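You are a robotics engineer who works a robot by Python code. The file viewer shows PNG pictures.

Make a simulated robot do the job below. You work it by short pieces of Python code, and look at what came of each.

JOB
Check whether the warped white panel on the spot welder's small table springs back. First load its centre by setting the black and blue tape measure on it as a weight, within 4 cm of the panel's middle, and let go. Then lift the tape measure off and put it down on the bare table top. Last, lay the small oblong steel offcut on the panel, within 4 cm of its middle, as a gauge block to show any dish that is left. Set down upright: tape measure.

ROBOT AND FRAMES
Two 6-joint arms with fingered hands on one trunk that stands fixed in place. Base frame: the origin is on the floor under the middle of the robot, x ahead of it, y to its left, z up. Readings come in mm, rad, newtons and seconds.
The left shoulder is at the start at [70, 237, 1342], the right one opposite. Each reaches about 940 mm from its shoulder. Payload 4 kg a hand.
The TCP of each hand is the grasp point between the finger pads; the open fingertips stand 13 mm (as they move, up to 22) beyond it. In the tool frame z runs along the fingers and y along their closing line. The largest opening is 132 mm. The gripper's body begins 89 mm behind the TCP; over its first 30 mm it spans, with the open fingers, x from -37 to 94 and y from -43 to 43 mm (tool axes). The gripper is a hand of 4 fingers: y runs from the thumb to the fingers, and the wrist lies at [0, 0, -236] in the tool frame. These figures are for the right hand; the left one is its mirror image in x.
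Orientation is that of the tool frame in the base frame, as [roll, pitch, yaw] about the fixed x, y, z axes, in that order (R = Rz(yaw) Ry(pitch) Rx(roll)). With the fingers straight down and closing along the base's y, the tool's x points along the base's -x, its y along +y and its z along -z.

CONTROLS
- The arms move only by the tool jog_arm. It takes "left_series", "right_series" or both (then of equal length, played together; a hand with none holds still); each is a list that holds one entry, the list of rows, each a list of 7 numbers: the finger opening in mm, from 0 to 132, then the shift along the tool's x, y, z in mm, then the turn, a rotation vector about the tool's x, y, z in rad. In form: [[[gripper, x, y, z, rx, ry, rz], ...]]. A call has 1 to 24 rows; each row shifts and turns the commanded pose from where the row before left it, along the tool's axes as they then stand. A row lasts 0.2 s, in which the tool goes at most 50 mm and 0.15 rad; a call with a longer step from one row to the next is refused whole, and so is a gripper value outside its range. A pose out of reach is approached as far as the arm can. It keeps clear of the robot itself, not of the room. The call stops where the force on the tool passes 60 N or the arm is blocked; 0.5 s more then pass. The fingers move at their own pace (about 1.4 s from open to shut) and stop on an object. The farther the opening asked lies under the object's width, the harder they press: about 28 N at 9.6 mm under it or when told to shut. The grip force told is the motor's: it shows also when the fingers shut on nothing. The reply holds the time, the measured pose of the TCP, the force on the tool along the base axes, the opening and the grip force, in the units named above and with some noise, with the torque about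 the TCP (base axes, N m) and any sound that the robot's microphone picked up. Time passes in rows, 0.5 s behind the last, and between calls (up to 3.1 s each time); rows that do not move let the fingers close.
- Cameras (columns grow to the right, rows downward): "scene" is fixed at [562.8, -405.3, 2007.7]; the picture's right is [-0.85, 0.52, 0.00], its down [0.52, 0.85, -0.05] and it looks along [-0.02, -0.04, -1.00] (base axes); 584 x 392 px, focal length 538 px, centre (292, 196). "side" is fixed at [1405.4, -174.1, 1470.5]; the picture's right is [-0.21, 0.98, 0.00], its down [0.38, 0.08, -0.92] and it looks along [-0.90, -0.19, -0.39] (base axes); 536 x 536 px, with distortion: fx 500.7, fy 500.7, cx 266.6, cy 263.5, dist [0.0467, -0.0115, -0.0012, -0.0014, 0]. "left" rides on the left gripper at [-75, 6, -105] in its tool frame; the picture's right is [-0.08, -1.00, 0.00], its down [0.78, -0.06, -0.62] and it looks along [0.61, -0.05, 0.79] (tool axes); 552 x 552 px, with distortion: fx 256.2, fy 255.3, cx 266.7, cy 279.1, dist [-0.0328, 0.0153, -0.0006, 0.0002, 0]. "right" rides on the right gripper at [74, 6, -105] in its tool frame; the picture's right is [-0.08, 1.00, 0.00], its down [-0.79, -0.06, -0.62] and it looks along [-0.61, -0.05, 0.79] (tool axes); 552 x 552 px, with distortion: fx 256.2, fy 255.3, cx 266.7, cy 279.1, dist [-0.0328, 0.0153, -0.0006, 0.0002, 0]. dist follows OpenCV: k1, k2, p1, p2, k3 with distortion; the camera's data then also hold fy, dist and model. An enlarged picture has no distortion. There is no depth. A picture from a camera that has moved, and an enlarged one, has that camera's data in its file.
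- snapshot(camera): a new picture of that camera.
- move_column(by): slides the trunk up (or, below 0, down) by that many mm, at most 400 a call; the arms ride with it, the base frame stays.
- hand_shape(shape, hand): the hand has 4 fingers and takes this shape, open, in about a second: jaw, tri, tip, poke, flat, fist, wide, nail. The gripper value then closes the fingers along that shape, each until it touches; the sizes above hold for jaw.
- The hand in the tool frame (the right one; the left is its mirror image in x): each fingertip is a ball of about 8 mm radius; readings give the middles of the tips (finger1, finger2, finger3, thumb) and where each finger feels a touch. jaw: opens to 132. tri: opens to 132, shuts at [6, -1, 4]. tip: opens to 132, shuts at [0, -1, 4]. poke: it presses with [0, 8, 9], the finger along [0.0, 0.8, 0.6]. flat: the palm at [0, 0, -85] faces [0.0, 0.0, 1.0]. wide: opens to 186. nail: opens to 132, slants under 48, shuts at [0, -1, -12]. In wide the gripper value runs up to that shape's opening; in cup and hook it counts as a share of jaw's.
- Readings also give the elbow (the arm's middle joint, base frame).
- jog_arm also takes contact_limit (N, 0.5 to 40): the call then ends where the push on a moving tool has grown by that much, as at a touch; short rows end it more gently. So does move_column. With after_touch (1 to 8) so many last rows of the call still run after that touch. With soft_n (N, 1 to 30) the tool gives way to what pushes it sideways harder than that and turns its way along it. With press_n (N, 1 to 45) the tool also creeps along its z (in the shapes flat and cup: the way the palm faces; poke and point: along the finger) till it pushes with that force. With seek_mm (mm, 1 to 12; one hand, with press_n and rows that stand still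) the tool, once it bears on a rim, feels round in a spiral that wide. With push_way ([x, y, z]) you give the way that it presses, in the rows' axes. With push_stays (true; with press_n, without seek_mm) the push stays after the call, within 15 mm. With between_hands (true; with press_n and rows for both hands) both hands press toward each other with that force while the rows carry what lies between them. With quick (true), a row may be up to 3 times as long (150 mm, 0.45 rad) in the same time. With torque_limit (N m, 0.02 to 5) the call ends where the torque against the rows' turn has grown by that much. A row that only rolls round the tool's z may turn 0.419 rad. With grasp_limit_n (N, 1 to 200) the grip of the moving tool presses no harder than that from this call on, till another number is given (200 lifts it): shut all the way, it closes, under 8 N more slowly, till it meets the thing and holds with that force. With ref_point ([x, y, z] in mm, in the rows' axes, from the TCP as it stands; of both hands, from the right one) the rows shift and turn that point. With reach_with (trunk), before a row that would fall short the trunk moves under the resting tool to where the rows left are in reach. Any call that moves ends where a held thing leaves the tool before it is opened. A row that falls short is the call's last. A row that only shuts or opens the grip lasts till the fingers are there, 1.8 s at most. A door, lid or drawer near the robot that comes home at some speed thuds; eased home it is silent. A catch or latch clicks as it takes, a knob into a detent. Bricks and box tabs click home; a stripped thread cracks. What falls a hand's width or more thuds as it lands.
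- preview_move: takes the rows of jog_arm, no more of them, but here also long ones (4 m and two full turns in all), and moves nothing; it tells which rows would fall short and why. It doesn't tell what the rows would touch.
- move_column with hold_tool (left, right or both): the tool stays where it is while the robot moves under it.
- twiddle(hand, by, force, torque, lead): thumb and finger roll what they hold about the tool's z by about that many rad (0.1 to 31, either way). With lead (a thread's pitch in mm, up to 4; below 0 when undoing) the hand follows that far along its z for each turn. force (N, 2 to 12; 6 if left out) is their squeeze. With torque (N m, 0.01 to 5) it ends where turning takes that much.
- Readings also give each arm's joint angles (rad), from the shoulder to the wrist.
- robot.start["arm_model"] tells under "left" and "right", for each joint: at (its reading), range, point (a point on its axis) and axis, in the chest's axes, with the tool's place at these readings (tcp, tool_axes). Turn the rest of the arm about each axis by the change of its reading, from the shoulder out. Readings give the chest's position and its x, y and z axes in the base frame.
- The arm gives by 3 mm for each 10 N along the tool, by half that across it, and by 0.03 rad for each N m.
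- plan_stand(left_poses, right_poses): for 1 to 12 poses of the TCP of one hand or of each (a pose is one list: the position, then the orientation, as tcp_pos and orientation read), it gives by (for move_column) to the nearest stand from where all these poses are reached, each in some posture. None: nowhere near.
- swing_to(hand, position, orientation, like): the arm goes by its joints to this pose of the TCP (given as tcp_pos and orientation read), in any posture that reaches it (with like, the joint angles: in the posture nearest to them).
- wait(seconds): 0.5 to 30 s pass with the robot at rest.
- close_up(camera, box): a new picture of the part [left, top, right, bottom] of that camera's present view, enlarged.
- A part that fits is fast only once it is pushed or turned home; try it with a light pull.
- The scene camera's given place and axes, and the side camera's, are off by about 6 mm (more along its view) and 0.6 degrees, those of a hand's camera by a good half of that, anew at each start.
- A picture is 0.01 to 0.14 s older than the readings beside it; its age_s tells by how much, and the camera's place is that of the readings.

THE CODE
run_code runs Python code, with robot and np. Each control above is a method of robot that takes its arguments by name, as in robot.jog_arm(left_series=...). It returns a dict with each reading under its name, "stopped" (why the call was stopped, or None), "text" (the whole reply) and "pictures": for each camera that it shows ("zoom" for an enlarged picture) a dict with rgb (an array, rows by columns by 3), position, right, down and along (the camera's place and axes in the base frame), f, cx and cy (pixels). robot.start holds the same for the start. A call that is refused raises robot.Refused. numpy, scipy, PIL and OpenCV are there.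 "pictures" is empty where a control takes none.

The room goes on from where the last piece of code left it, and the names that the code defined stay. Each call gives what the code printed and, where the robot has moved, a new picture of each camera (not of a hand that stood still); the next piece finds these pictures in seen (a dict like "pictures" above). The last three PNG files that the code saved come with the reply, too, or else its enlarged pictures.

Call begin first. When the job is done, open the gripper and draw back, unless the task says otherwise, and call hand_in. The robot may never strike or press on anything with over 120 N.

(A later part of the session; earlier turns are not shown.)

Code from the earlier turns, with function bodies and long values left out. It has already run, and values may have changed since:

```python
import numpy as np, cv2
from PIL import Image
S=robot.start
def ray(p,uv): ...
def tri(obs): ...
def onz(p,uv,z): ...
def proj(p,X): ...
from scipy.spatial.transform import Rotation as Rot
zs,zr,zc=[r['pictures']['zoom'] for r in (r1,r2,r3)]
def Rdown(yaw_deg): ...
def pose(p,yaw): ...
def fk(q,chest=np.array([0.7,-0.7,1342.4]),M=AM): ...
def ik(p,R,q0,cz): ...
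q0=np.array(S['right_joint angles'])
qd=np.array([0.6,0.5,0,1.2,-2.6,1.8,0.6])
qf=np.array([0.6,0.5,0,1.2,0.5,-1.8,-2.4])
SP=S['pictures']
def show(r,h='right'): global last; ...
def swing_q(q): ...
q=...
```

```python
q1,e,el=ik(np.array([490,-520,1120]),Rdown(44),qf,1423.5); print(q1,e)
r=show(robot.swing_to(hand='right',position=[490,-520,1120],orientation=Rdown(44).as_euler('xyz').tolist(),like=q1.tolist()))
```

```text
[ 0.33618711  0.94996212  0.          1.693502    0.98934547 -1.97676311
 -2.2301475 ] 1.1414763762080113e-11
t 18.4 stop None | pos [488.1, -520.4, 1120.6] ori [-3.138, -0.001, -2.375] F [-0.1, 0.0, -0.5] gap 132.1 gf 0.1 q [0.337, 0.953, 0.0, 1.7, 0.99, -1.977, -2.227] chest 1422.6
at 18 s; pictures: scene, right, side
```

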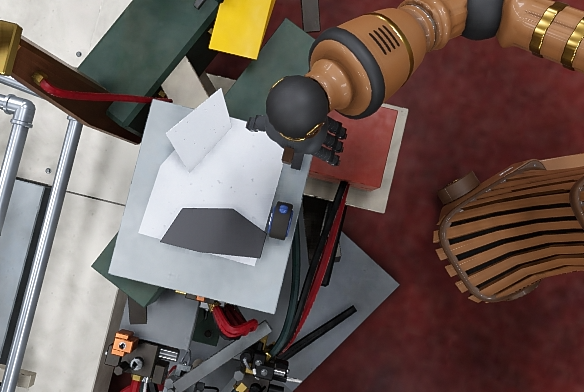

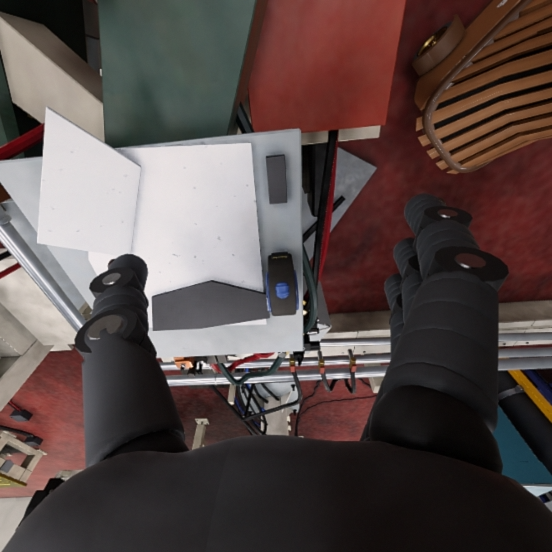

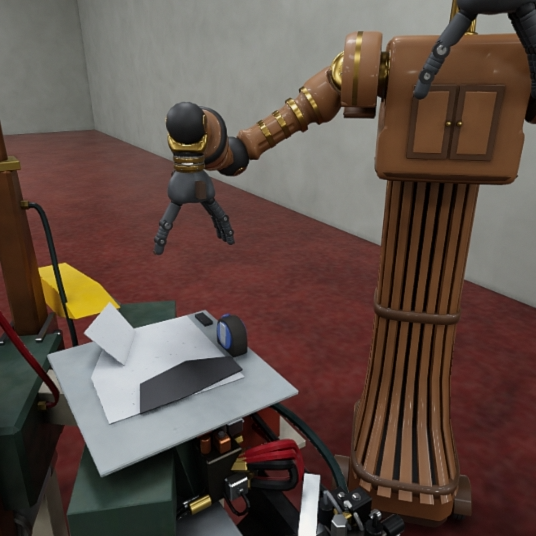

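```python
def zoom(cam,box,name):
    p=robot.close_up(camera=cam,box=box)['pictures']['zoom']
    Image.fromarray(p['rgb']).save(name+'.png'); return p
h1=zoom('right',[230,235,335,340],'a')
h2=zoom('right',[225,120,330,225],'b')
h3=zoom('right',[20,90,340,410],'c')
```

```text
at 18 s; pictures: a.png, b.png, c.png
```

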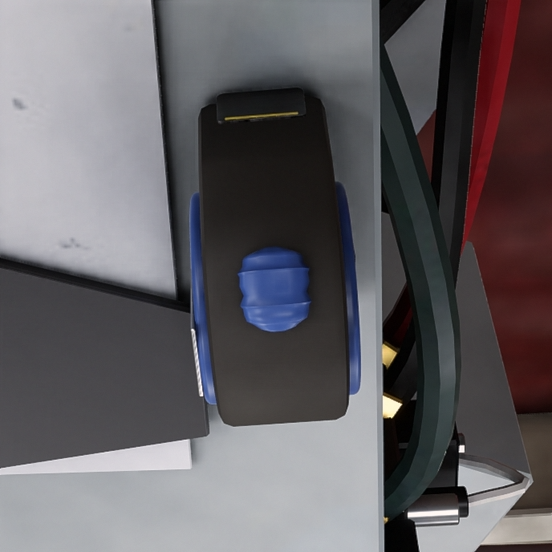

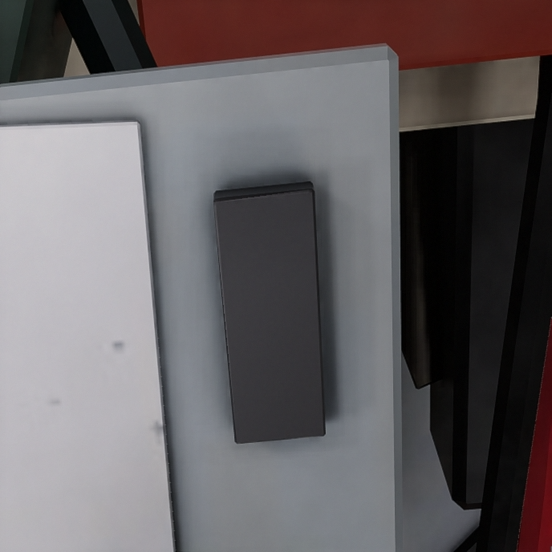

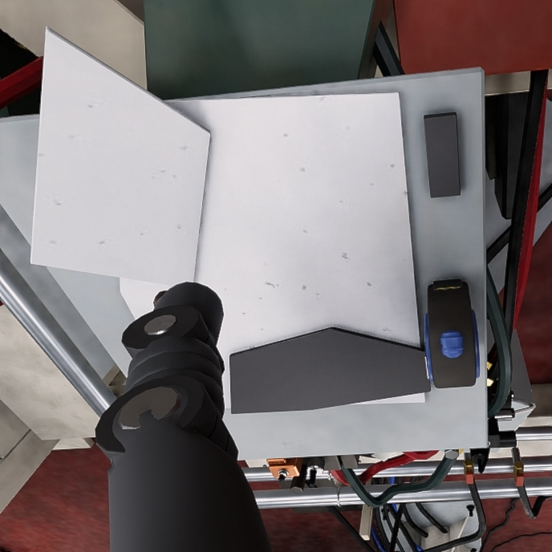

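```python
print('btn',tri([(zc,(271,242)),(zs,(273,121)),(zr,(384,407)),(h1,(275,289))]), onz(h1,(275,289),997))
for u1,u2,u3,u4 in [((313,28),(87,115),(86,123),(215,202)),((344,35),(134,102),(123,74),(314,193)),((325,115),(196,156),(225,175),(325,435)),((294,108),(147,172),(186,213),(235,443))]:
    print(tri([(zc,u1),(zs,u2),(zr,u3),(h2,u4)]),onz(h2,u4,939))
print('P1',onz(h2,(139,124),934),'P2',onz(h1,(191,469),935),'T1',onz(h2,(388,60),930),'T2',onz(h3,(486,448),930))
print('tape edges',onz(h1,(200,112),935),onz(h1,(324,102),935),onz(h1,(191,290),965),onz(h1,(357,280),965))
def cur(h='right'):
    return np.array(last[h+'_tcp_pos'],float),Rot.from_euler('xyz',last[h+'_orientation'])
CMD=[None,None]
def rows_to(p0,R0,p1,R1,g,step=25,rstep=0.1):
    d=np.array(p1,float)-p0; rv=(R0.inv()*R1).as_rotvec()
    n=int(max(1,np.ceil(np.linalg.norm(d)/step),np.ceil(np.linalg.norm(rv)/rstep)))
    rows=[];R=R0
    for i in range(n):
        rows.append([float(g)]+R.inv().apply(d/n).tolist()+(rv/n).tolist())
        R=R*Rot.from_rotvec(rv/n)
    return rows
def go(p1,yaw,g,step=25,rstep=0.1,preview=False,still=0,**kw):
    p0,R0=cur()
    R1=Rdown(yaw) if np.isscalar(yaw) else yaw
    rows=rows_to(p0,R0,p1,R1,g,step,rstep)+[[float(g),0,0,0,0,0,0]]*still
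    if preview:
        print(robot.preview_move(right_series=[rows])['text']); return
    return show(robot.jog_arm(right_series=[rows],**kw))
go((578,-420,1035),45,100,preview=True)
```

```text
btn (array([ 568., -433.,  997.]), [3.1, 2.9, 1.4, 0.9]) [ 569.1 -432.7  997. ]
(array([ 479.1, -532.1,  940.7]), [3.8, 3.4, 1.8, 1.2]) [ 480.3 -531.1  939. ]
(array([ 464.9, -518.5,  940.1]), [3.5, 3.6, 1.1, 2.0]) [ 466.5 -516.9  939. ]
(array([ 500.6, -483.2,  941.1]), [3.8, 3.3, 1.8, 0.9]) [ 501.8 -481.9  939. ]
(array([ 514.4, -497. ,  940.3]), [3.9, 3.4, 1.4, 1.2]) [ 515.9 -496.1  939. ]
P1 [ 479.8 -550.9  934. ] P2 [ 680.6 -365.8  935. ] T1 [ 440.8 -520.1  930. ] T2 [ 699.4 -262.5  930. ]
tape edges [ 574.5 -450.   935. ] [ 552.  -427.5  935. ] [ 602.6 -429.7  965. ] [ 573.1 -399.4  965. ]
right hand would fall short: row 3 (row 3: joint 5 at its end (1 is at the shoulder); short by 23.0 mm and 0.017 rad; another posture of the arm reaches the last pose; with reach_with the robot looks for a place from which the rows are in reach)
right fingertips at the last pose, as now bent (base frame): [[511.0, -383.0, 1030.0], [527.0, -367.0, 1030.0], [543.0, -351.0, 1030.0], [633.0, -472.0, 1030.0]]
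at 18 s; pictures: scene, side
```

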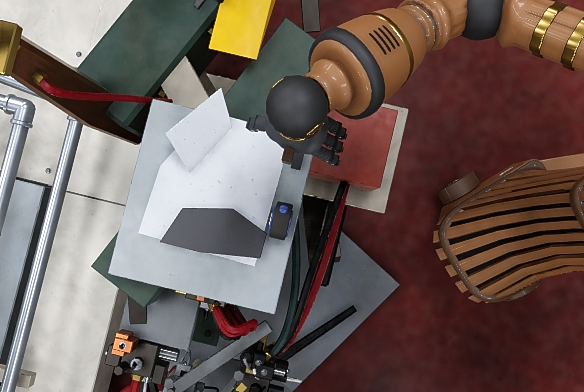

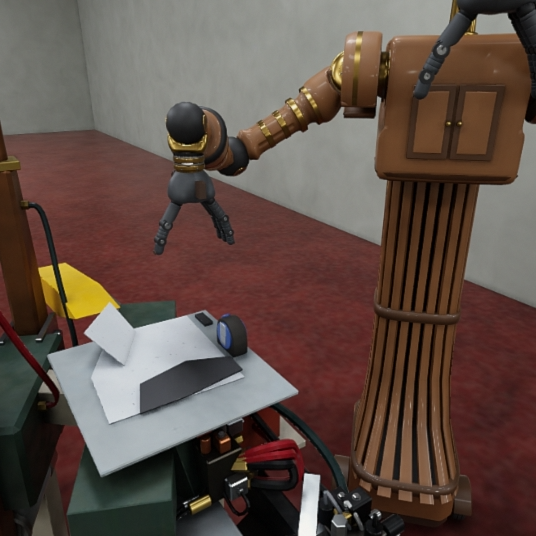

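```python
def path_rows(wps,g,step=25,rstep=0.1):
    p0,R0=cur();rows=[]
    for p1,yaw in wps:
        R1=Rdown(yaw) if np.isscalar(yaw) else yaw
        rows+=rows_to(p0,R0,p1,R1,g,step,rstep);p0=np.array(p1,float);R0=R1
    return rows
def path(wps,g,step=25,rstep=0.1,still=0,force=False,**kw):
    rows=path_rows(wps,g,step,rstep)+[[float(g),0,0,0,0,0,0]]*still
    t=robot.preview_move(right_series=[rows])['text']
    if 'fall short' in t and not force:
        print('NOT MOVED',t);return
    return show(robot.jog_arm(right_series=[rows],**kw))
path([((490,-512,1030),45),((575,-426.5,1025),45)],100)
```

```text
t 21.4 stop None | pos [576.6, -425.8, 1024.7] ori [3.136, -0.004, -2.354] F [1.3, 1.0, 0.4] gap 99.8 gf 0.1 q [0.499, 0.457, 0.0, 1.456, 0.435, -1.972, -2.41] chest 1423.1
at 21 s; pictures: scene, right, left, side
```

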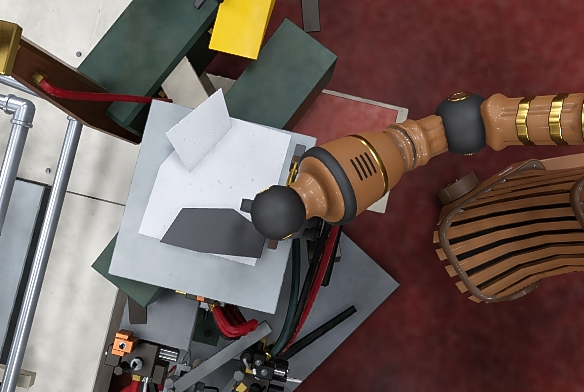

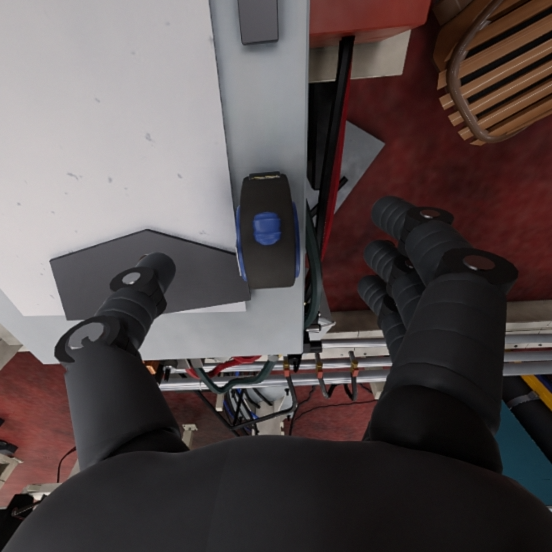

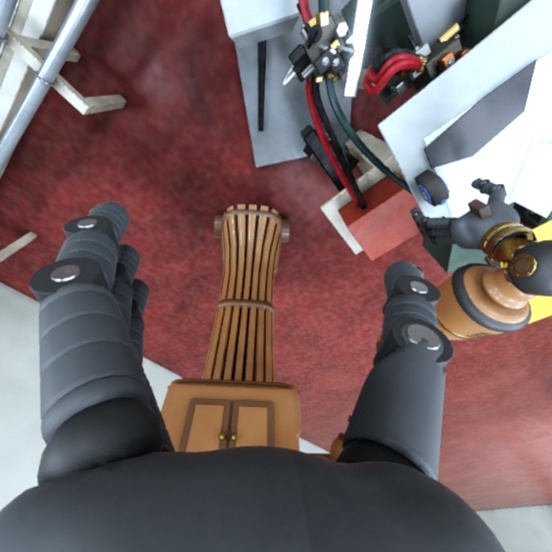

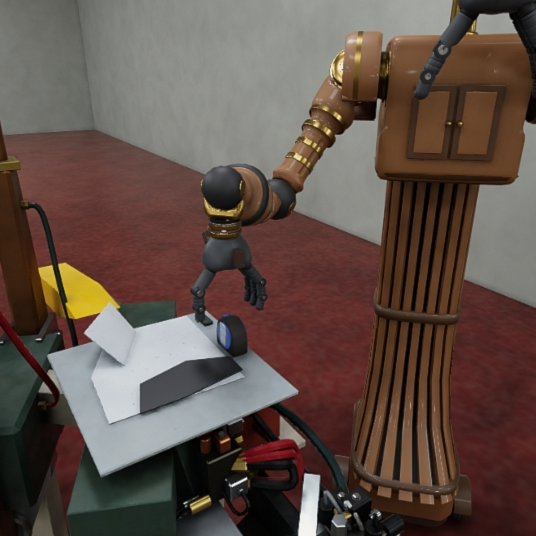

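```python
p=seen['right']
print('btn',tri([(h1,(275,289)),(p,(267,228)),(zs,(273,121))]),onz(p,(267,228),997))
print('front',onz(p,(243,178),935),onz(p,(287,175),935),'sides',onz(p,(236,245),965),onz(p,(299,242),965))
path([((582,-419,1010),45),((582,-419,968),45)],90,step=15,contact_limit=5)
```

```text
btn (array([ 569.5, -432.8,  996.8]), [0.4, 2.1, 2.4]) [ 569.  -430.8  997. ]
front [ 572.9 -450.1  935. ] [ 550.5 -427.   935. ] sides [ 606.  -428.6  965. ] [ 574.4 -395.3  965. ]
t 24.4 stop None | pos [579.3, -416.1, 968.5] ori [-3.141, 0.008, -2.352] F [-0.1, -0.2, 0.2] gap 89.2 gf 0.0 q [0.457, 0.41, 0.0, 1.368, 0.386, -1.836, -2.44] chest 1423.4
at 24 s; pictures: scene, right, side
```

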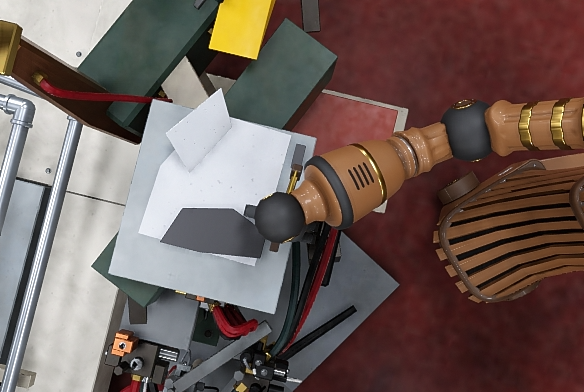

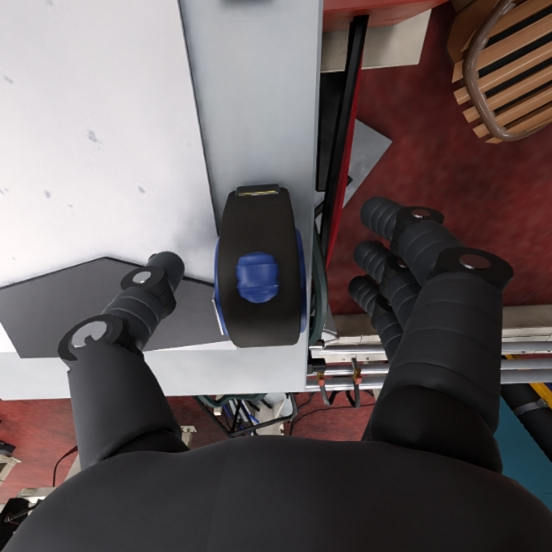

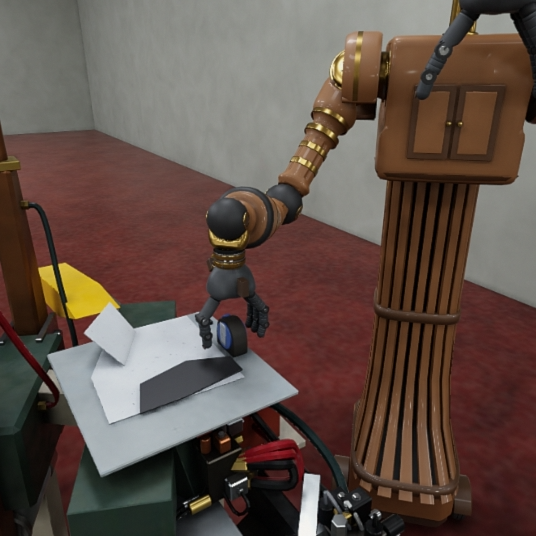

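```python
p=zoom('right',[160,160,380,380],'a')
def intool(X):
    p0,R0=cur(); return R0.inv().apply(np.array(X)-p0).round(1)
pr=seen['right']
print('btn',onz(pr,(258,277),997),intool(onz(pr,(258,277),997)))
print('sides',[intool(onz(pr,uv,965)) for uv in ((214,288),(306,283))])
print('front',[intool(onz(pr,uv,935)) for uv in ((229,193),(289,188))])
print(last['right_fingertips'])
for t in last['right_fingertips']:
    p0,R0=cur();print(proj(pr,p0+R0.apply(t)))
```

```text
btn [ 568.6 -431.4  997. ] [ 18.2  -3.2 -28.6]
sides [array([-12. , -31.3,   3.6]), array([-12.5,  18.9,   3.6])]
front [array([ 29.4, -19.4,  33.3]), array([29.6, 12.9, 33.3])]
[[23.2, 53.2, 6.2], [0.4, 53.0, 7.2], [-22.6, 52.8, 6.4], [0.5, -54.9, 4.7]]
[381.19243828 214.55519252]
[371.66682168 255.13667738]
[364.83401156 289.92264667]
[165.64221895 271.27772475]
at 24 s; pictures: a.png
```

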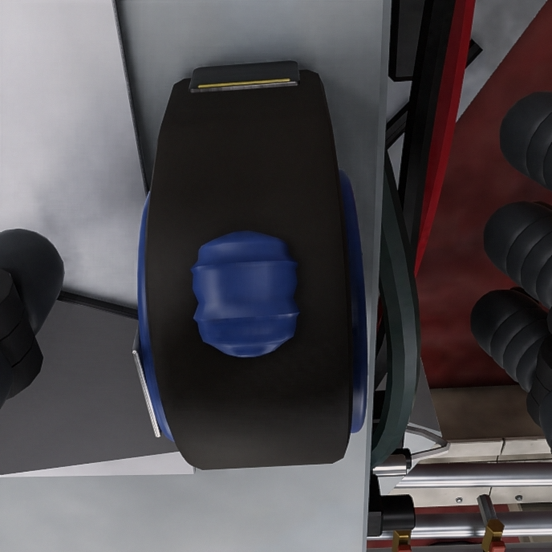

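```python
show(robot.jog_arm(right_series=[[[70,-2,-3,0,0,0,0],[70,0,0,0,0,0,0]]]))
show(robot.jog_arm(right_series=[[[50,0,0,0,0,0,0],[50,0,0,0,0,0,0]]]))
show(robot.jog_arm(right_series=[[[0,0,0,0,0,0,0],[0,0,0,0,0,0,0],[0,0,0,0,0,0,0]]],grasp_limit_n=15))
print(last['text'])
```

```text
t 26.0 stop None | pos [585.0, -418.5, 968.0] ori [3.141, 0.008, -2.354] F [-0.5, -0.6, -0.2] gap 70.5 gf 0.1 q [0.473, 0.403, 0.0, 1.347, 0.375, -1.833, -2.449] chest 1423.0
t 27.8 stop None | pos [584.6, -419.3, 967.3] ori [3.141, 0.005, -2.356] F [0.4, 0.6, 0.0] gap 50.2 gf 0.0 q [0.471, 0.408, 0.0, 1.347, 0.38, -1.831, -2.445] chest 1421.5
t 29.6 stop None | pos [584.0, -418.5, 967.3] ori [3.14, 0.007, -2.354] F [0.5, -0.1, 0.6] gap 29.4 gf 15.2 q [0.471, 0.405, 0.0, 1.347, 0.377, -1.831, -2.447] chest 1421.5
time_s: 29.6
left_tcp_pos: [666.7, -38.6, 1429.8]
left_orientation: [3.14, -0.003, 3.141]
left_ft_force: [-0.2, -0.2, -0.4]
left_mean force: [-0.11, -0.15, -0.07]
left_moment: [-0.03, 0.02, 0.01]
left_finger_gap: 131.8
left_gripper_force: 0.0
left_shape: jaw
left_fingertips: [[-22.5, 74.0, 4.3], [0.4, 74.0, 4.8], [22.6, 74.2, 5.7], [-0.5, -76.4, 3.6]]
left_joint angles: [1.948, -0.405, 0.0, 0.024, 0.157, -1.941, 2.007]
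left_elbow: [364.2, 93.1, 1571.7]
right_tcp_pos: [584.0, -418.5, 967.3]
right_orientation: [3.14, 0.007, -2.354]
right_ft_force: [0.5, -0.1, 0.6]
right_mean force: [0.1, 0.35, 0.01]
right_moment: [-0.03, 0.02, -0.04]
right_finger_gap: 29.4
right_gripper_force: 15.2
right_shape: jaw
right_fingertips: [[23.3, 20.4, 5.3], [0.2, 20.7, 5.6], [-22.7, 21.3, 4.9], [0.0, -23.0, 3.0]]
right_touch: [[22.8, 14.9, 4.9], [-0.6, 14.9, 5.3], [-22.6, 15.0, 4.3], [1.3, -17.5, 2.6]]
right_joint angles: [0.471, 0.405, 0.0, 1.347, 0.377, -1.831, -2.447]
right_elbow: [248.5, -377.1, 1141.9]
right joints allow a turn about the tool's z of: [5.411, -0.524]
trunk travel left (down, up): [-905.0, 35.0]
chest position: [0.1, 0.4, 1421.5]
chest axes: [[1.0, 0.0003, -0.0005], [-0.0003, 1.0, 0.0002], [0.0005, -0.0002, 1.0]]
at 30 s; pictures: scene, right, side
```

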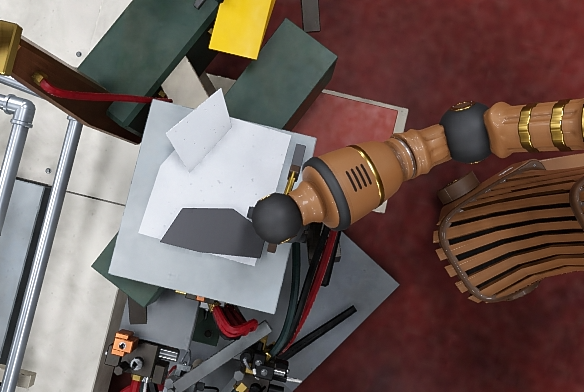

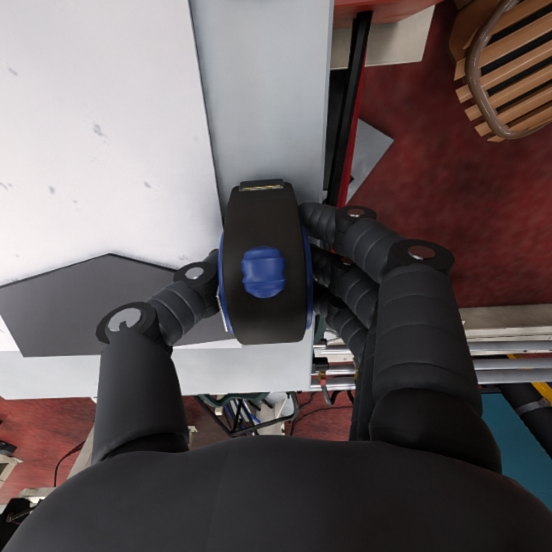

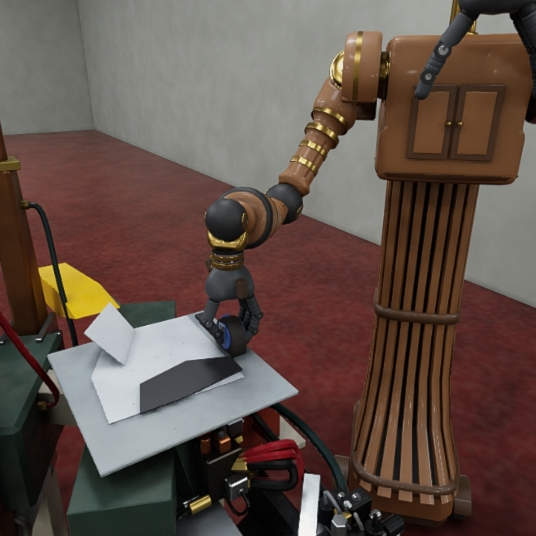

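```python
show(robot.jog_arm(right_series=[[[0,0,0,-8,0,0,0]]*6+[[0,0,0,0,0,0,0]]*3]))
print(last.get('right_mean force'),last.get('right_touch'))
if last['right_finger_gap']>25:
    path([((654,-546,1015),-15)],0,step=15,rstep=0.1,still=2)
    print(last.get('right_mean force'),last.get('right_touch'))
```

```text
t 32.4 stop None | pos [583.1, -419.0, 1016.6] ori [3.14, 0.007, -2.354] F [0.0, 0.3, -2.9] gap 29.1 gf 14.8 q [0.508, 0.433, 0.0, 1.428, 0.41, -1.944, -2.419] chest 1422.5
[0.0, -0.01, -2.57] [[23.3, 16.0, 5.4], [0.0, 15.8, 5.2], [-23.3, 16.1, 4.6], [0.9, -15.8, 3.2]]
t 35.4 stop None | pos [656.2, -546.6, 1016.8] ori [-3.137, 0.003, 2.878] F [0.5, 0.5, -3.0] gap 29.0 gf 15.1 q [0.923, 0.497, 0.0, 0.663, 0.286, -1.641, -1.695] chest 1421.0
[0.32, -0.27, -2.78] [[22.8, 16.0, 5.2], [0.3, 16.7, 4.7], [-22.6, 15.8, 4.2], [-0.1, -15.6, 3.4]]
at 35 s; pictures: scene, right, side
```

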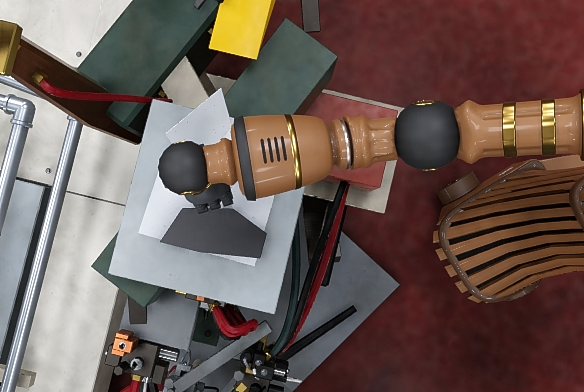

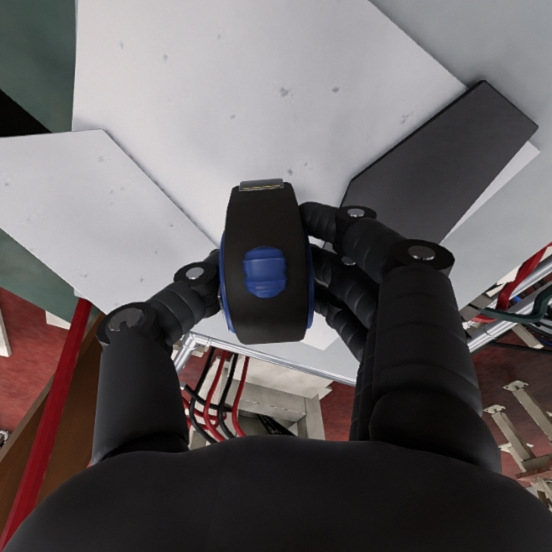

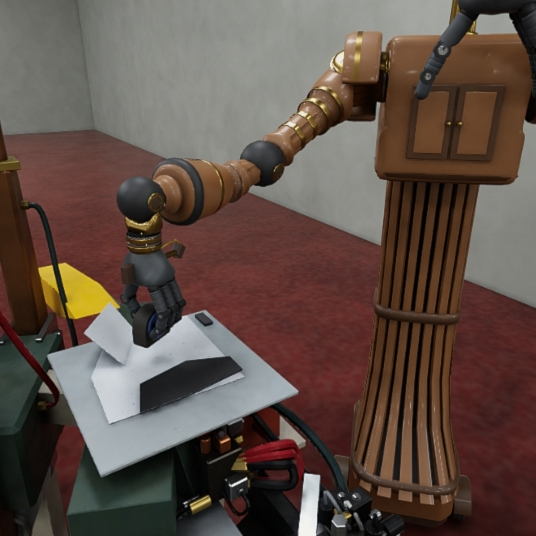

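```python
show(robot.move_column(by=-30,contact_limit=4))
show(robot.jog_arm(right_series=[[[0,0,0,3,0,0,0]]*2+[[0,0,0,1,0,0,0]]*14],contact_limit=3))
show(robot.wait(seconds=0.5)); print(last.get('right_mean force'),last['right_moment'])
```

```text
t 37.9 stop None | pos [655.4, -547.5, 985.7] ori [-3.137, 0.005, 2.879] F [0.2, 0.6, -2.1] gap 29.0 gf 14.6 q [0.929, 0.497, 0.0, 0.654, 0.284, -1.637, -1.698] chest 1393.0
t 41.3 stop stopped in row 14 (right hand): the force on the tool changed by as much as was asked; the commanded pose now lies on the row's line, as far along as the tool got | pos [656.2, -547.6, 970.9] ori [-3.137, 0.005, 2.878] F [0.3, -0.7, -0.9] gap 28.6 gf 15.2 q [0.93, 0.489, 0.0, 0.609, 0.279, -1.592, -1.705] chest 1393.4
t 41.9 stop None | pos [655.8, -547.1, 971.1] ori [-3.136, 0.003, 2.876] F [0.7, 0.0, -0.8] gap 28.8 gf 14.9 q [0.93, 0.49, 0.0, 0.606, 0.279, -1.59, -1.703] chest 1392.8
[-0.28, 0.27, -1.85] [0.02, -0.02, -0.02]
at 42 s; pictures: scene, right, left, side
```

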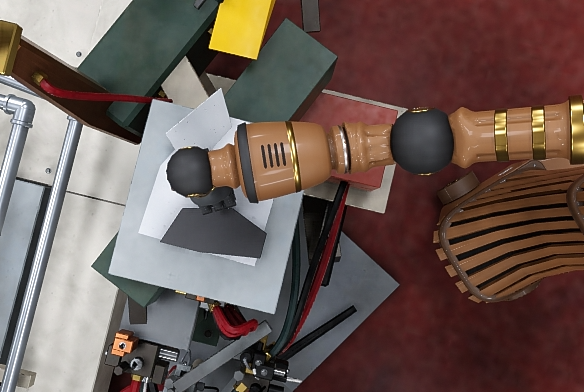

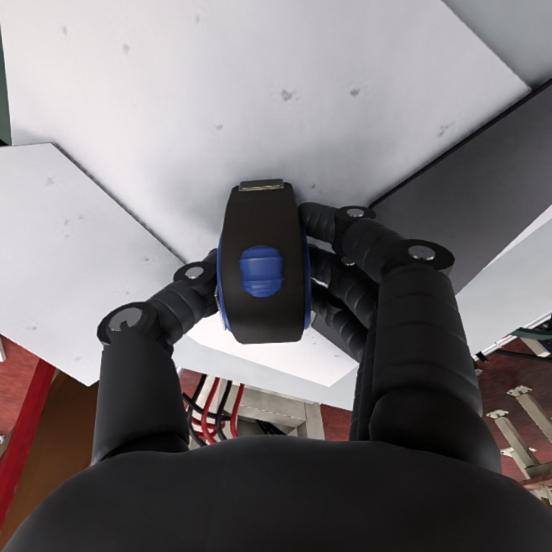

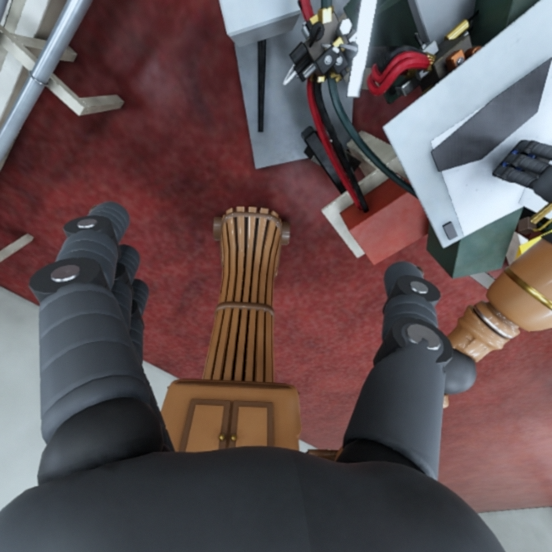

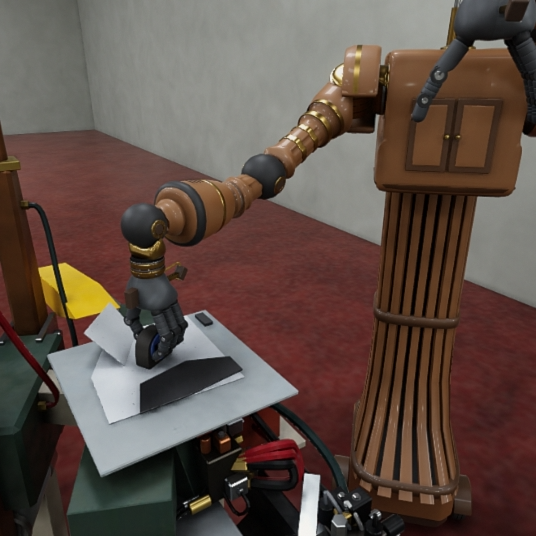

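```python
show(robot.jog_arm(right_series=[[[0,0,0,0.7,0,0,0]]+[[0,0,0,0,0,0,0]]*3]));print(last.get('right_mean force'))
show(robot.jog_arm(right_series=[[[38,0,0,0,0,0,0],[48,0,0,0,0,0,0],[68,0,0,0,0,0,0],[68,0,0,0,0,0,0]]]));print(last.get('right_mean force'),last.get('right_touch'))
show(robot.jog_arm(right_series=[[[68,0,0,-15,0,0,0]]*6]))
show(robot.wait(seconds=4))
z1=zoom('side',[70,280,250,430],'a')
```

```text
t 42.7 stop None | pos [655.7, -547.1, 971.0] ori [-3.136, 0.003, 2.876] F [-0.2, -0.7, -2.1] gap 28.8 gf 14.8 q [0.929, 0.489, 0.0, 0.611, 0.279, -1.592, -1.703] chest 1393.0
[-0.1, -0.23, -1.23]
t 45.2 stop None | pos [656.5, -546.7, 971.2] ori [-3.135, 0.004, 2.88] F [-0.3, -0.8, 0.1] gap 66.8 gf 0.0 q [0.932, 0.489, 0.0, 0.602, 0.278, -1.588, -1.705] chest 1393.1
[0.04, -0.02, -0.08] None
t 46.9 stop None | pos [656.1, -547.2, 1060.4] ori [-3.135, 0.004, 2.878] F [-0.1, 0.9, -0.1] gap 66.8 gf 0.1 q [0.963, 0.522, 0.0, 0.805, 0.293, -1.819, -1.674] chest 1393.1
t 50.9 stop None | pos [655.4, -547.3, 1060.7] ori [-3.135, 0.003, 2.878] F [-0.6, 0.2, 0.0] gap 66.8 gf 0.1 q [0.962, 0.524, 0.0, 0.806, 0.293, -1.819, -1.674] chest 1393.0
at 51 s; pictures: scene, right, side, a.png
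```

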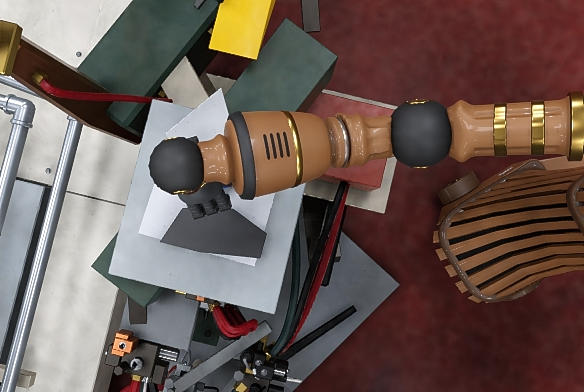

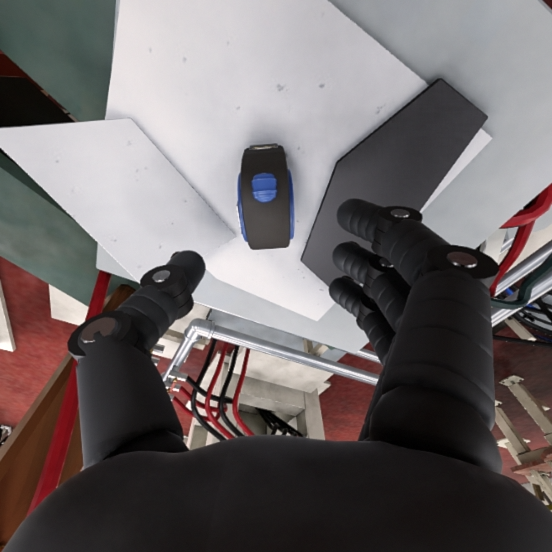

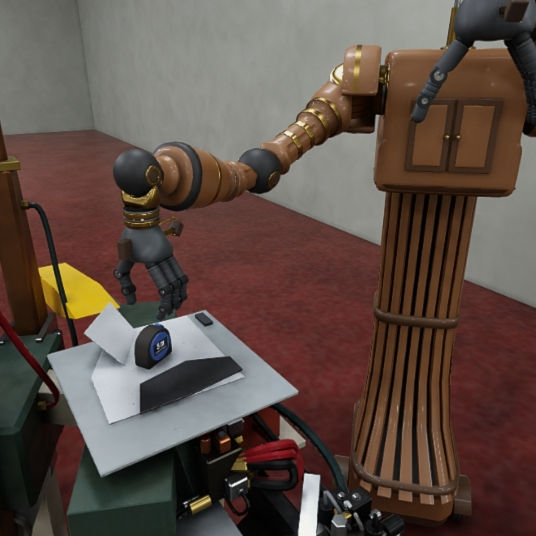

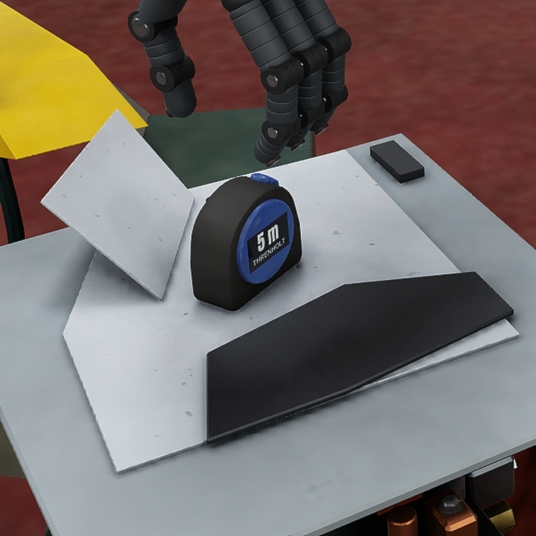

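```python
pr=seen['right']
print('btn',tri([(pr,(264,187)),(z1,(264,178))]))
c1,c2,c3=onz(z1,(193,299),934),onz(z1,(235,311),934),onz(z1,(302,261),934)
print('base',c1,c2,c3,'centre',(c1+c3)/2)
print('panel',[onz(z1,uv,934) for uv in ((346,150),(519,335),(117,471),(63,334))], 'mid',(onz(z1,(346,150),934)+onz(z1,(117,471),934))/2)
print('panel hand',[onz(pr,uv,934) for uv in ((491,137),(318,320))])
print('table side',[onz(SP['side'],uv,930) for uv in ((204,311),(298,392),(102,473),(47,354))])
show(robot.wait(seconds=2))
show(robot.jog_arm(right_series=[[[68,0,0,10,0,0,0]]*9],contact_limit=4))
```

```text
btn (array([ 637.2, -544.5,  999. ]), [1.2, 1.2])
base [ 682.4 -579.3  934. ] [ 689.  -548.3  934. ] [ 627.6 -529.3  934. ] centre [ 655.  -554.3  934. ]
panel [array([ 479.5, -554.3,  934. ]), array([ 676.4, -371.2,  934. ]), array([ 837.5, -548. ,  934. ]), array([ 732.9, -639.3,  934. ])] mid [ 658.5  -551.15  934.  ]
panel hand [array([ 679. , -365.9,  934. ]), array([ 844. , -543.8,  934. ])]
table side [array([ 444.4, -526.2,  930. ]), array([ 693.2, -271.1,  930. ]), array([ 927.4, -510.5,  930. ]), array([ 675. , -766.3,  930. ])]
t 52.9 stop None | pos [654.3, -548.0, 1060.3] ori [-3.135, 0.004, 2.878] F [-0.2, -1.1, -0.3] gap 66.8 gf 0.1 q [0.962, 0.522, 0.0, 0.806, 0.293, -1.819, -1.674] chest 1393.5
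t 56.8 stop None | pos [654.8, -546.3, 970.9] ori [-3.135, 0.004, 2.88] F [0.8, 0.6, 0.0] gap 66.8 gf 0.0 q [0.927, 0.49, 0.0, 0.611, 0.281, -1.592, -1.705] chest 1392.9
at 57 s; pictures: scene, right, side
```

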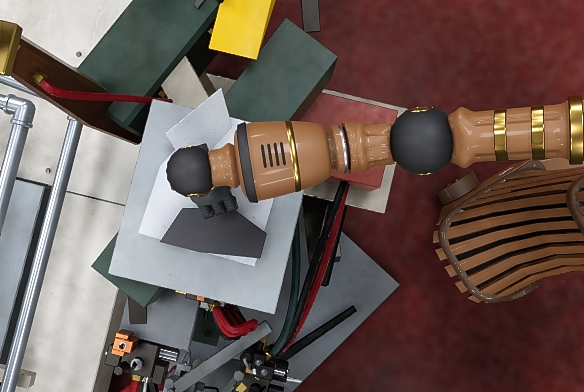

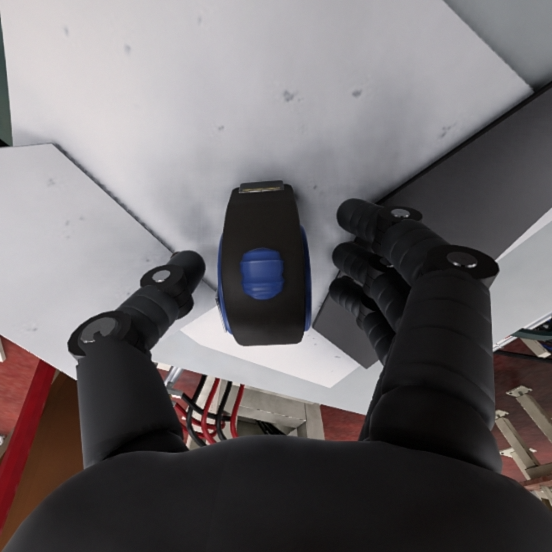

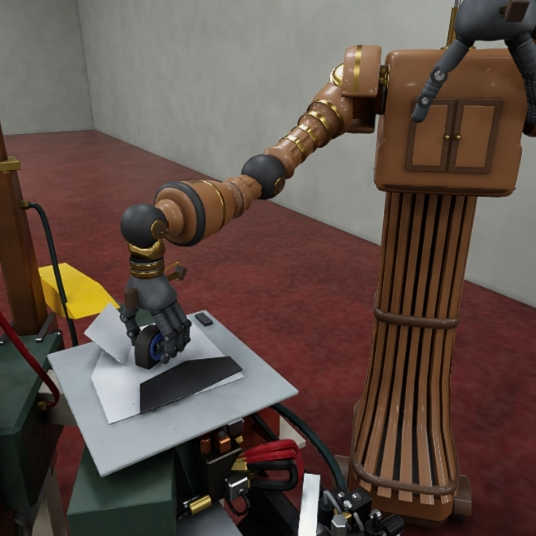

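```python
show(robot.jog_arm(right_series=[[[48,0,0,0,0,0,0],[48,0,0,0,0,0,0]]]))
show(robot.jog_arm(right_series=[[[0,0,0,0,0,0,0]]*3],grasp_limit_n=15));print(last.get('right_touch'))
if len(last.get('right_touch') or [])>=3:
    show(robot.jog_arm(right_series=[[[0,0,0,-8,0,0,0]]*5+[[0,0,0,0,0,0,0]]*3]));print(last.get('right_mean force'))
    path([((716,-348,1010),-45.5)],0,step=15,still=2);print(last.get('right_mean force'))
```

```text
t 59.2 stop None | pos [654.4, -548.5, 971.5] ori [-3.135, 0.003, 2.879] F [0.2, 0.5, 0.9] gap 47.9 gf 0.1 q [0.929, 0.492, 0.0, 0.609, 0.283, -1.59, -1.707] chest 1393.0
t 62.2 stop None | pos [655.7, -546.3, 970.9] ori [-3.136, 0.005, 2.88] F [-0.5, -0.7, -0.2] gap 29.0 gf 15.1 q [0.935, 0.489, 0.0, 0.599, 0.278, -1.588, -1.707] chest 1392.9
[[23.0, 15.0, 5.2], [0.2, 15.9, 4.7], [-22.5, 15.9, 4.8], [-0.3, -15.7, 3.3]]
t 64.5 stop None | pos [654.9, -548.1, 1010.6] ori [-3.136, 0.003, 2.88] F [-0.1, 0.1, -2.1] gap 28.8 gf 15.2 q [0.925, 0.508, 0.0, 0.73, 0.295, -1.707, -1.684] chest 1392.9
[-0.04, 0.15, -2.71]
t 68.0 stop None | pos [718.6, -348.4, 1010.8] ori [3.14, -0.001, 2.344] F [-0.5, 0.3, -2.8] gap 28.8 gf 14.7 q [0.97, 0.178, 0.0, 0.766, 0.105, -1.742, -0.902] chest 1393.1
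[0.37, 0.5, -2.47]
at 68 s; pictures: scene, right, side
```

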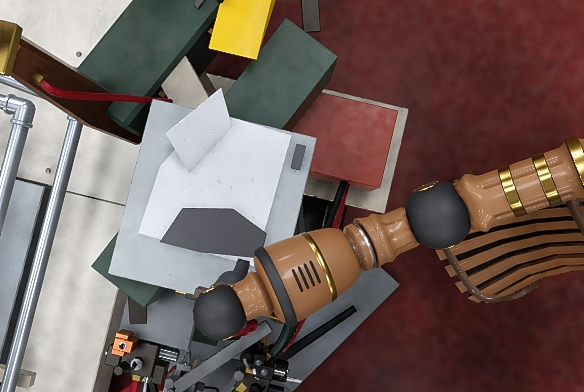

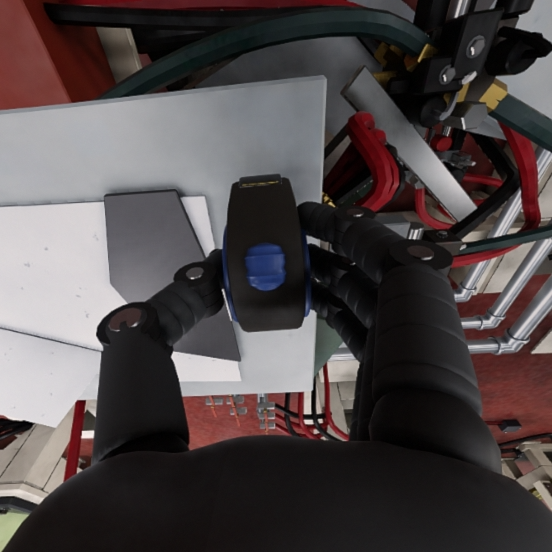

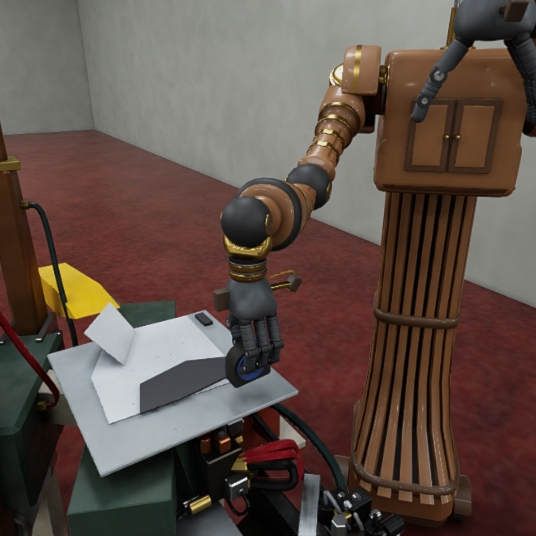

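```python
pr=seen['right']
print('table edge',[intool(onz(pr,uv,930)) for uv in ((325,78),(320,200),(313,390))],'panel edge',[intool(onz(pr,uv,934)) for uv in ((205,196),(240,380))])
show(robot.jog_arm(right_series=[[[0,0,0,6,0,0,0]]*5+[[0,0,0,1,0,0,0]]*17],contact_limit=3))
show(robot.wait(seconds=0.5)); print(last.get('right_mean force'),last['right_moment'],last.get('right_touch'))
z2=zoom('side',[190,300,320,430],'a')
```

```text
table edge [array([74.9, 37.7, 80.9]), array([ 2.9, 38.3, 80.9]), array([-270.5,   43.1,   80.6])] panel edge [array([ 13.7, -44.5,  76.7]), array([-229.6,  -53.7,   76.5])]
t 70.8 stop stopped in row 11 (right hand): the force on the tool changed by as much as was asked; the commanded pose now lies on the row's line, as far along as the tool got | pos [717.7, -347.2, 978.4] ori [3.14, 0.0, 2.345] F [0.9, -0.2, -1.7] gap 29.2 gf 14.7 q [0.96, 0.173, 0.0, 0.693, 0.101, -1.658, -0.908] chest 1393.4
t 71.3 stop None | pos [716.4, -347.1, 978.3] ori [3.14, 0.0, 2.345] F [-0.2, -0.5, -1.1] gap 29.1 gf 15.2 q [0.955, 0.175, 0.0, 0.7, 0.103, -1.66, -0.908] chest 1392.4
[0.26, -0.04, -1.24] [-0.03, -0.08, 0.0] [[23.2, 15.7, 5.3], [-0.4, 15.1, 4.5], [-23.4, 14.9, 5.1], [0.2, -17.0, 3.7]]
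at 71 s; pictures: scene, right, side, a.png
```

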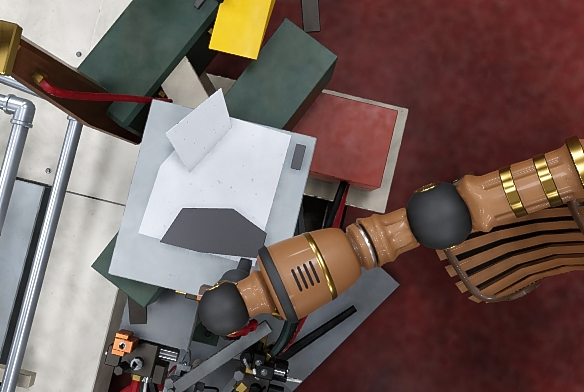

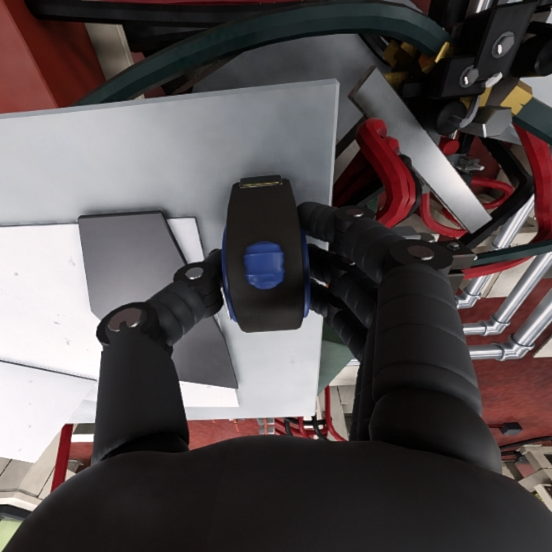

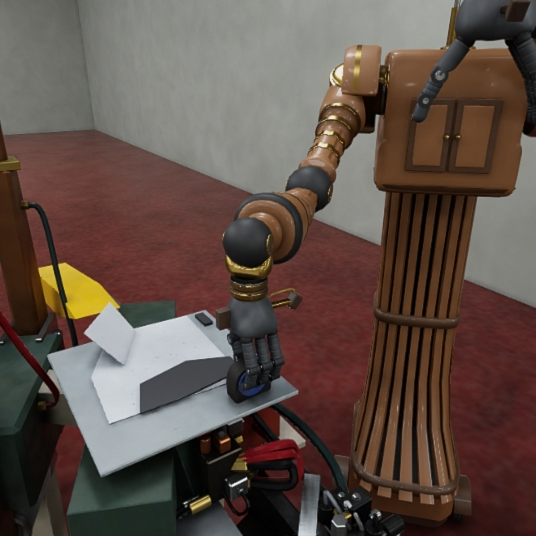

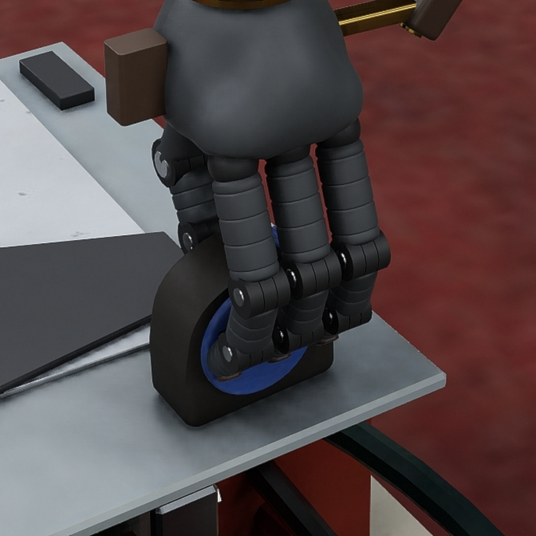

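```python
pr=seen['right']
p0,R0=cur()
def onplane(p,uv,P0,n):
    o,d=ray(p,uv);return o+d*((P0-o)@n)/(d@n)
ny=R0.apply([0,1,0])
for yy in (13,15,17):
    A=onplane(z2,(197,426),p0+ny*yy,ny);B=onplane(z2,(333,369),p0+ny*yy,ny)
    print(A.round(1),B.round(1),intool(A),intool(B),np.degrees(np.arcsin((B-A)[2]/np.linalg.norm(B-A))))
print(intool(onz(z2,(197,426),930)),intool(onz(z2,(160,394),930)),intool(onz(z2,(333,369),930)))
z3=zoom('side',[215,345,285,415],'a')
z4=zoom('right',[160,160,380,380],'b')
pl=robot.snapshot(camera='left')['pictures']['left']
u=proj(pl,(717,-347,960));print(u)
z5=zoom('left',[int(u[0]-45),int(u[1]-45),int(u[0]+45),int(u[1]+45)],'c')
```

```text
[ 750.6 -363.4  935. ] [ 705.  -316.8  936.8] [-35.6  13.   43.3] [29.6 13.  41.5] 1.628569133833777
[ 752.8 -362.8  936.8] [ 707.4 -316.3  938.6] [-36.7  15.   41.6] [28.3 15.  39.7] 1.6285691338339157
[ 755.  -362.2  938.5] [ 709.7 -315.8  940.4] [-37.8  17.   39.8] [27.  17.  37.9] 1.6285691338338546
[-32.6   7.4  48.3] [-35.5 -19.   48.3] [34.6  5.3 48.3]
[436.34808192 115.52960647]
at 71 s; pictures: a.png, b.png, c.png
```

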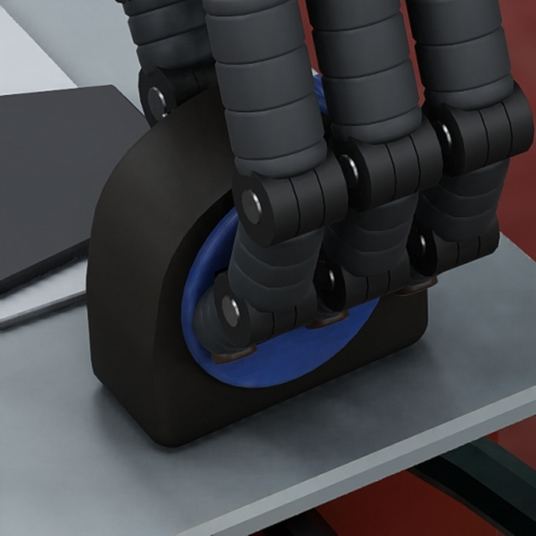

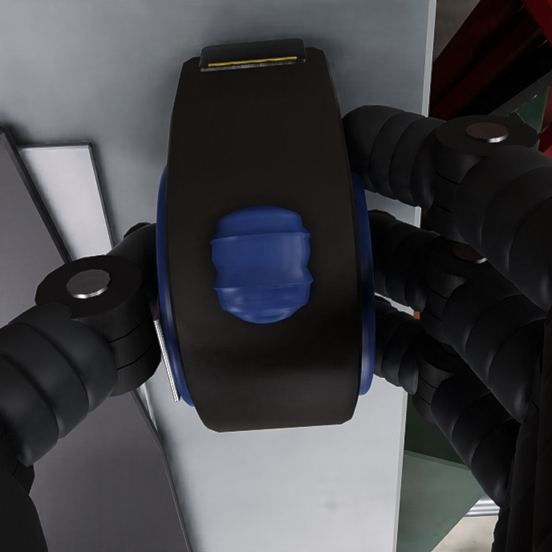

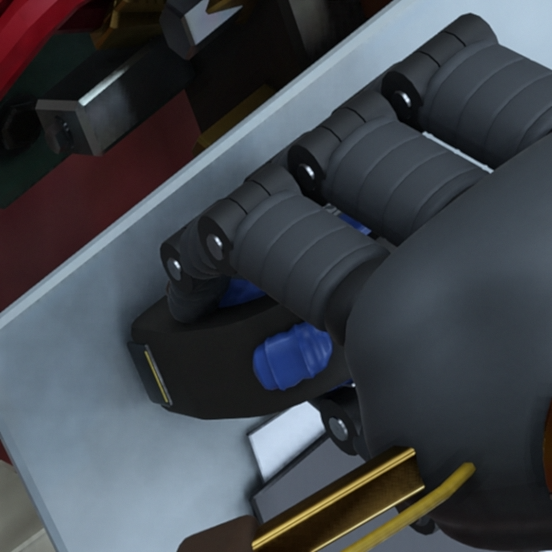

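```python
for i in range(4):
    show(robot.jog_arm(right_series=[[[0,0,0,0.6,0,0,0]]*2+[[0,0,0,0,0,0,0]]*4]));print(last.get('right_mean force'),last['right_moment'])
    if last['right_mean force'][2]>0.8: break
z3=zoom('side',[215,345,285,415],'a')
```

```text
t 72.8 stop None | pos [717.2, -347.8, 978.1] ori [3.14, 0.0, 2.345] F [-0.9, -0.9, 0.3] gap 29.1 gf 14.9 q [0.956, 0.175, 0.0, 0.695, 0.101, -1.656, -0.908] chest 1392.3
[-0.18, -0.13, -0.45] [-0.04, -0.06, 0.02]
t 74.7 stop None | pos [715.6, -346.6, 976.6] ori [3.138, 0.001, 2.345] F [-0.1, -1.4, 0.7] gap 29.4 gf 14.5 q [0.951, 0.173, 0.0, 0.7, 0.101, -1.655, -0.906] chest 1392.3
[-0.42, 0.09, 1.35] [-0.08, -0.12, -0.02]
at 75 s; pictures: scene, side, a.png
```

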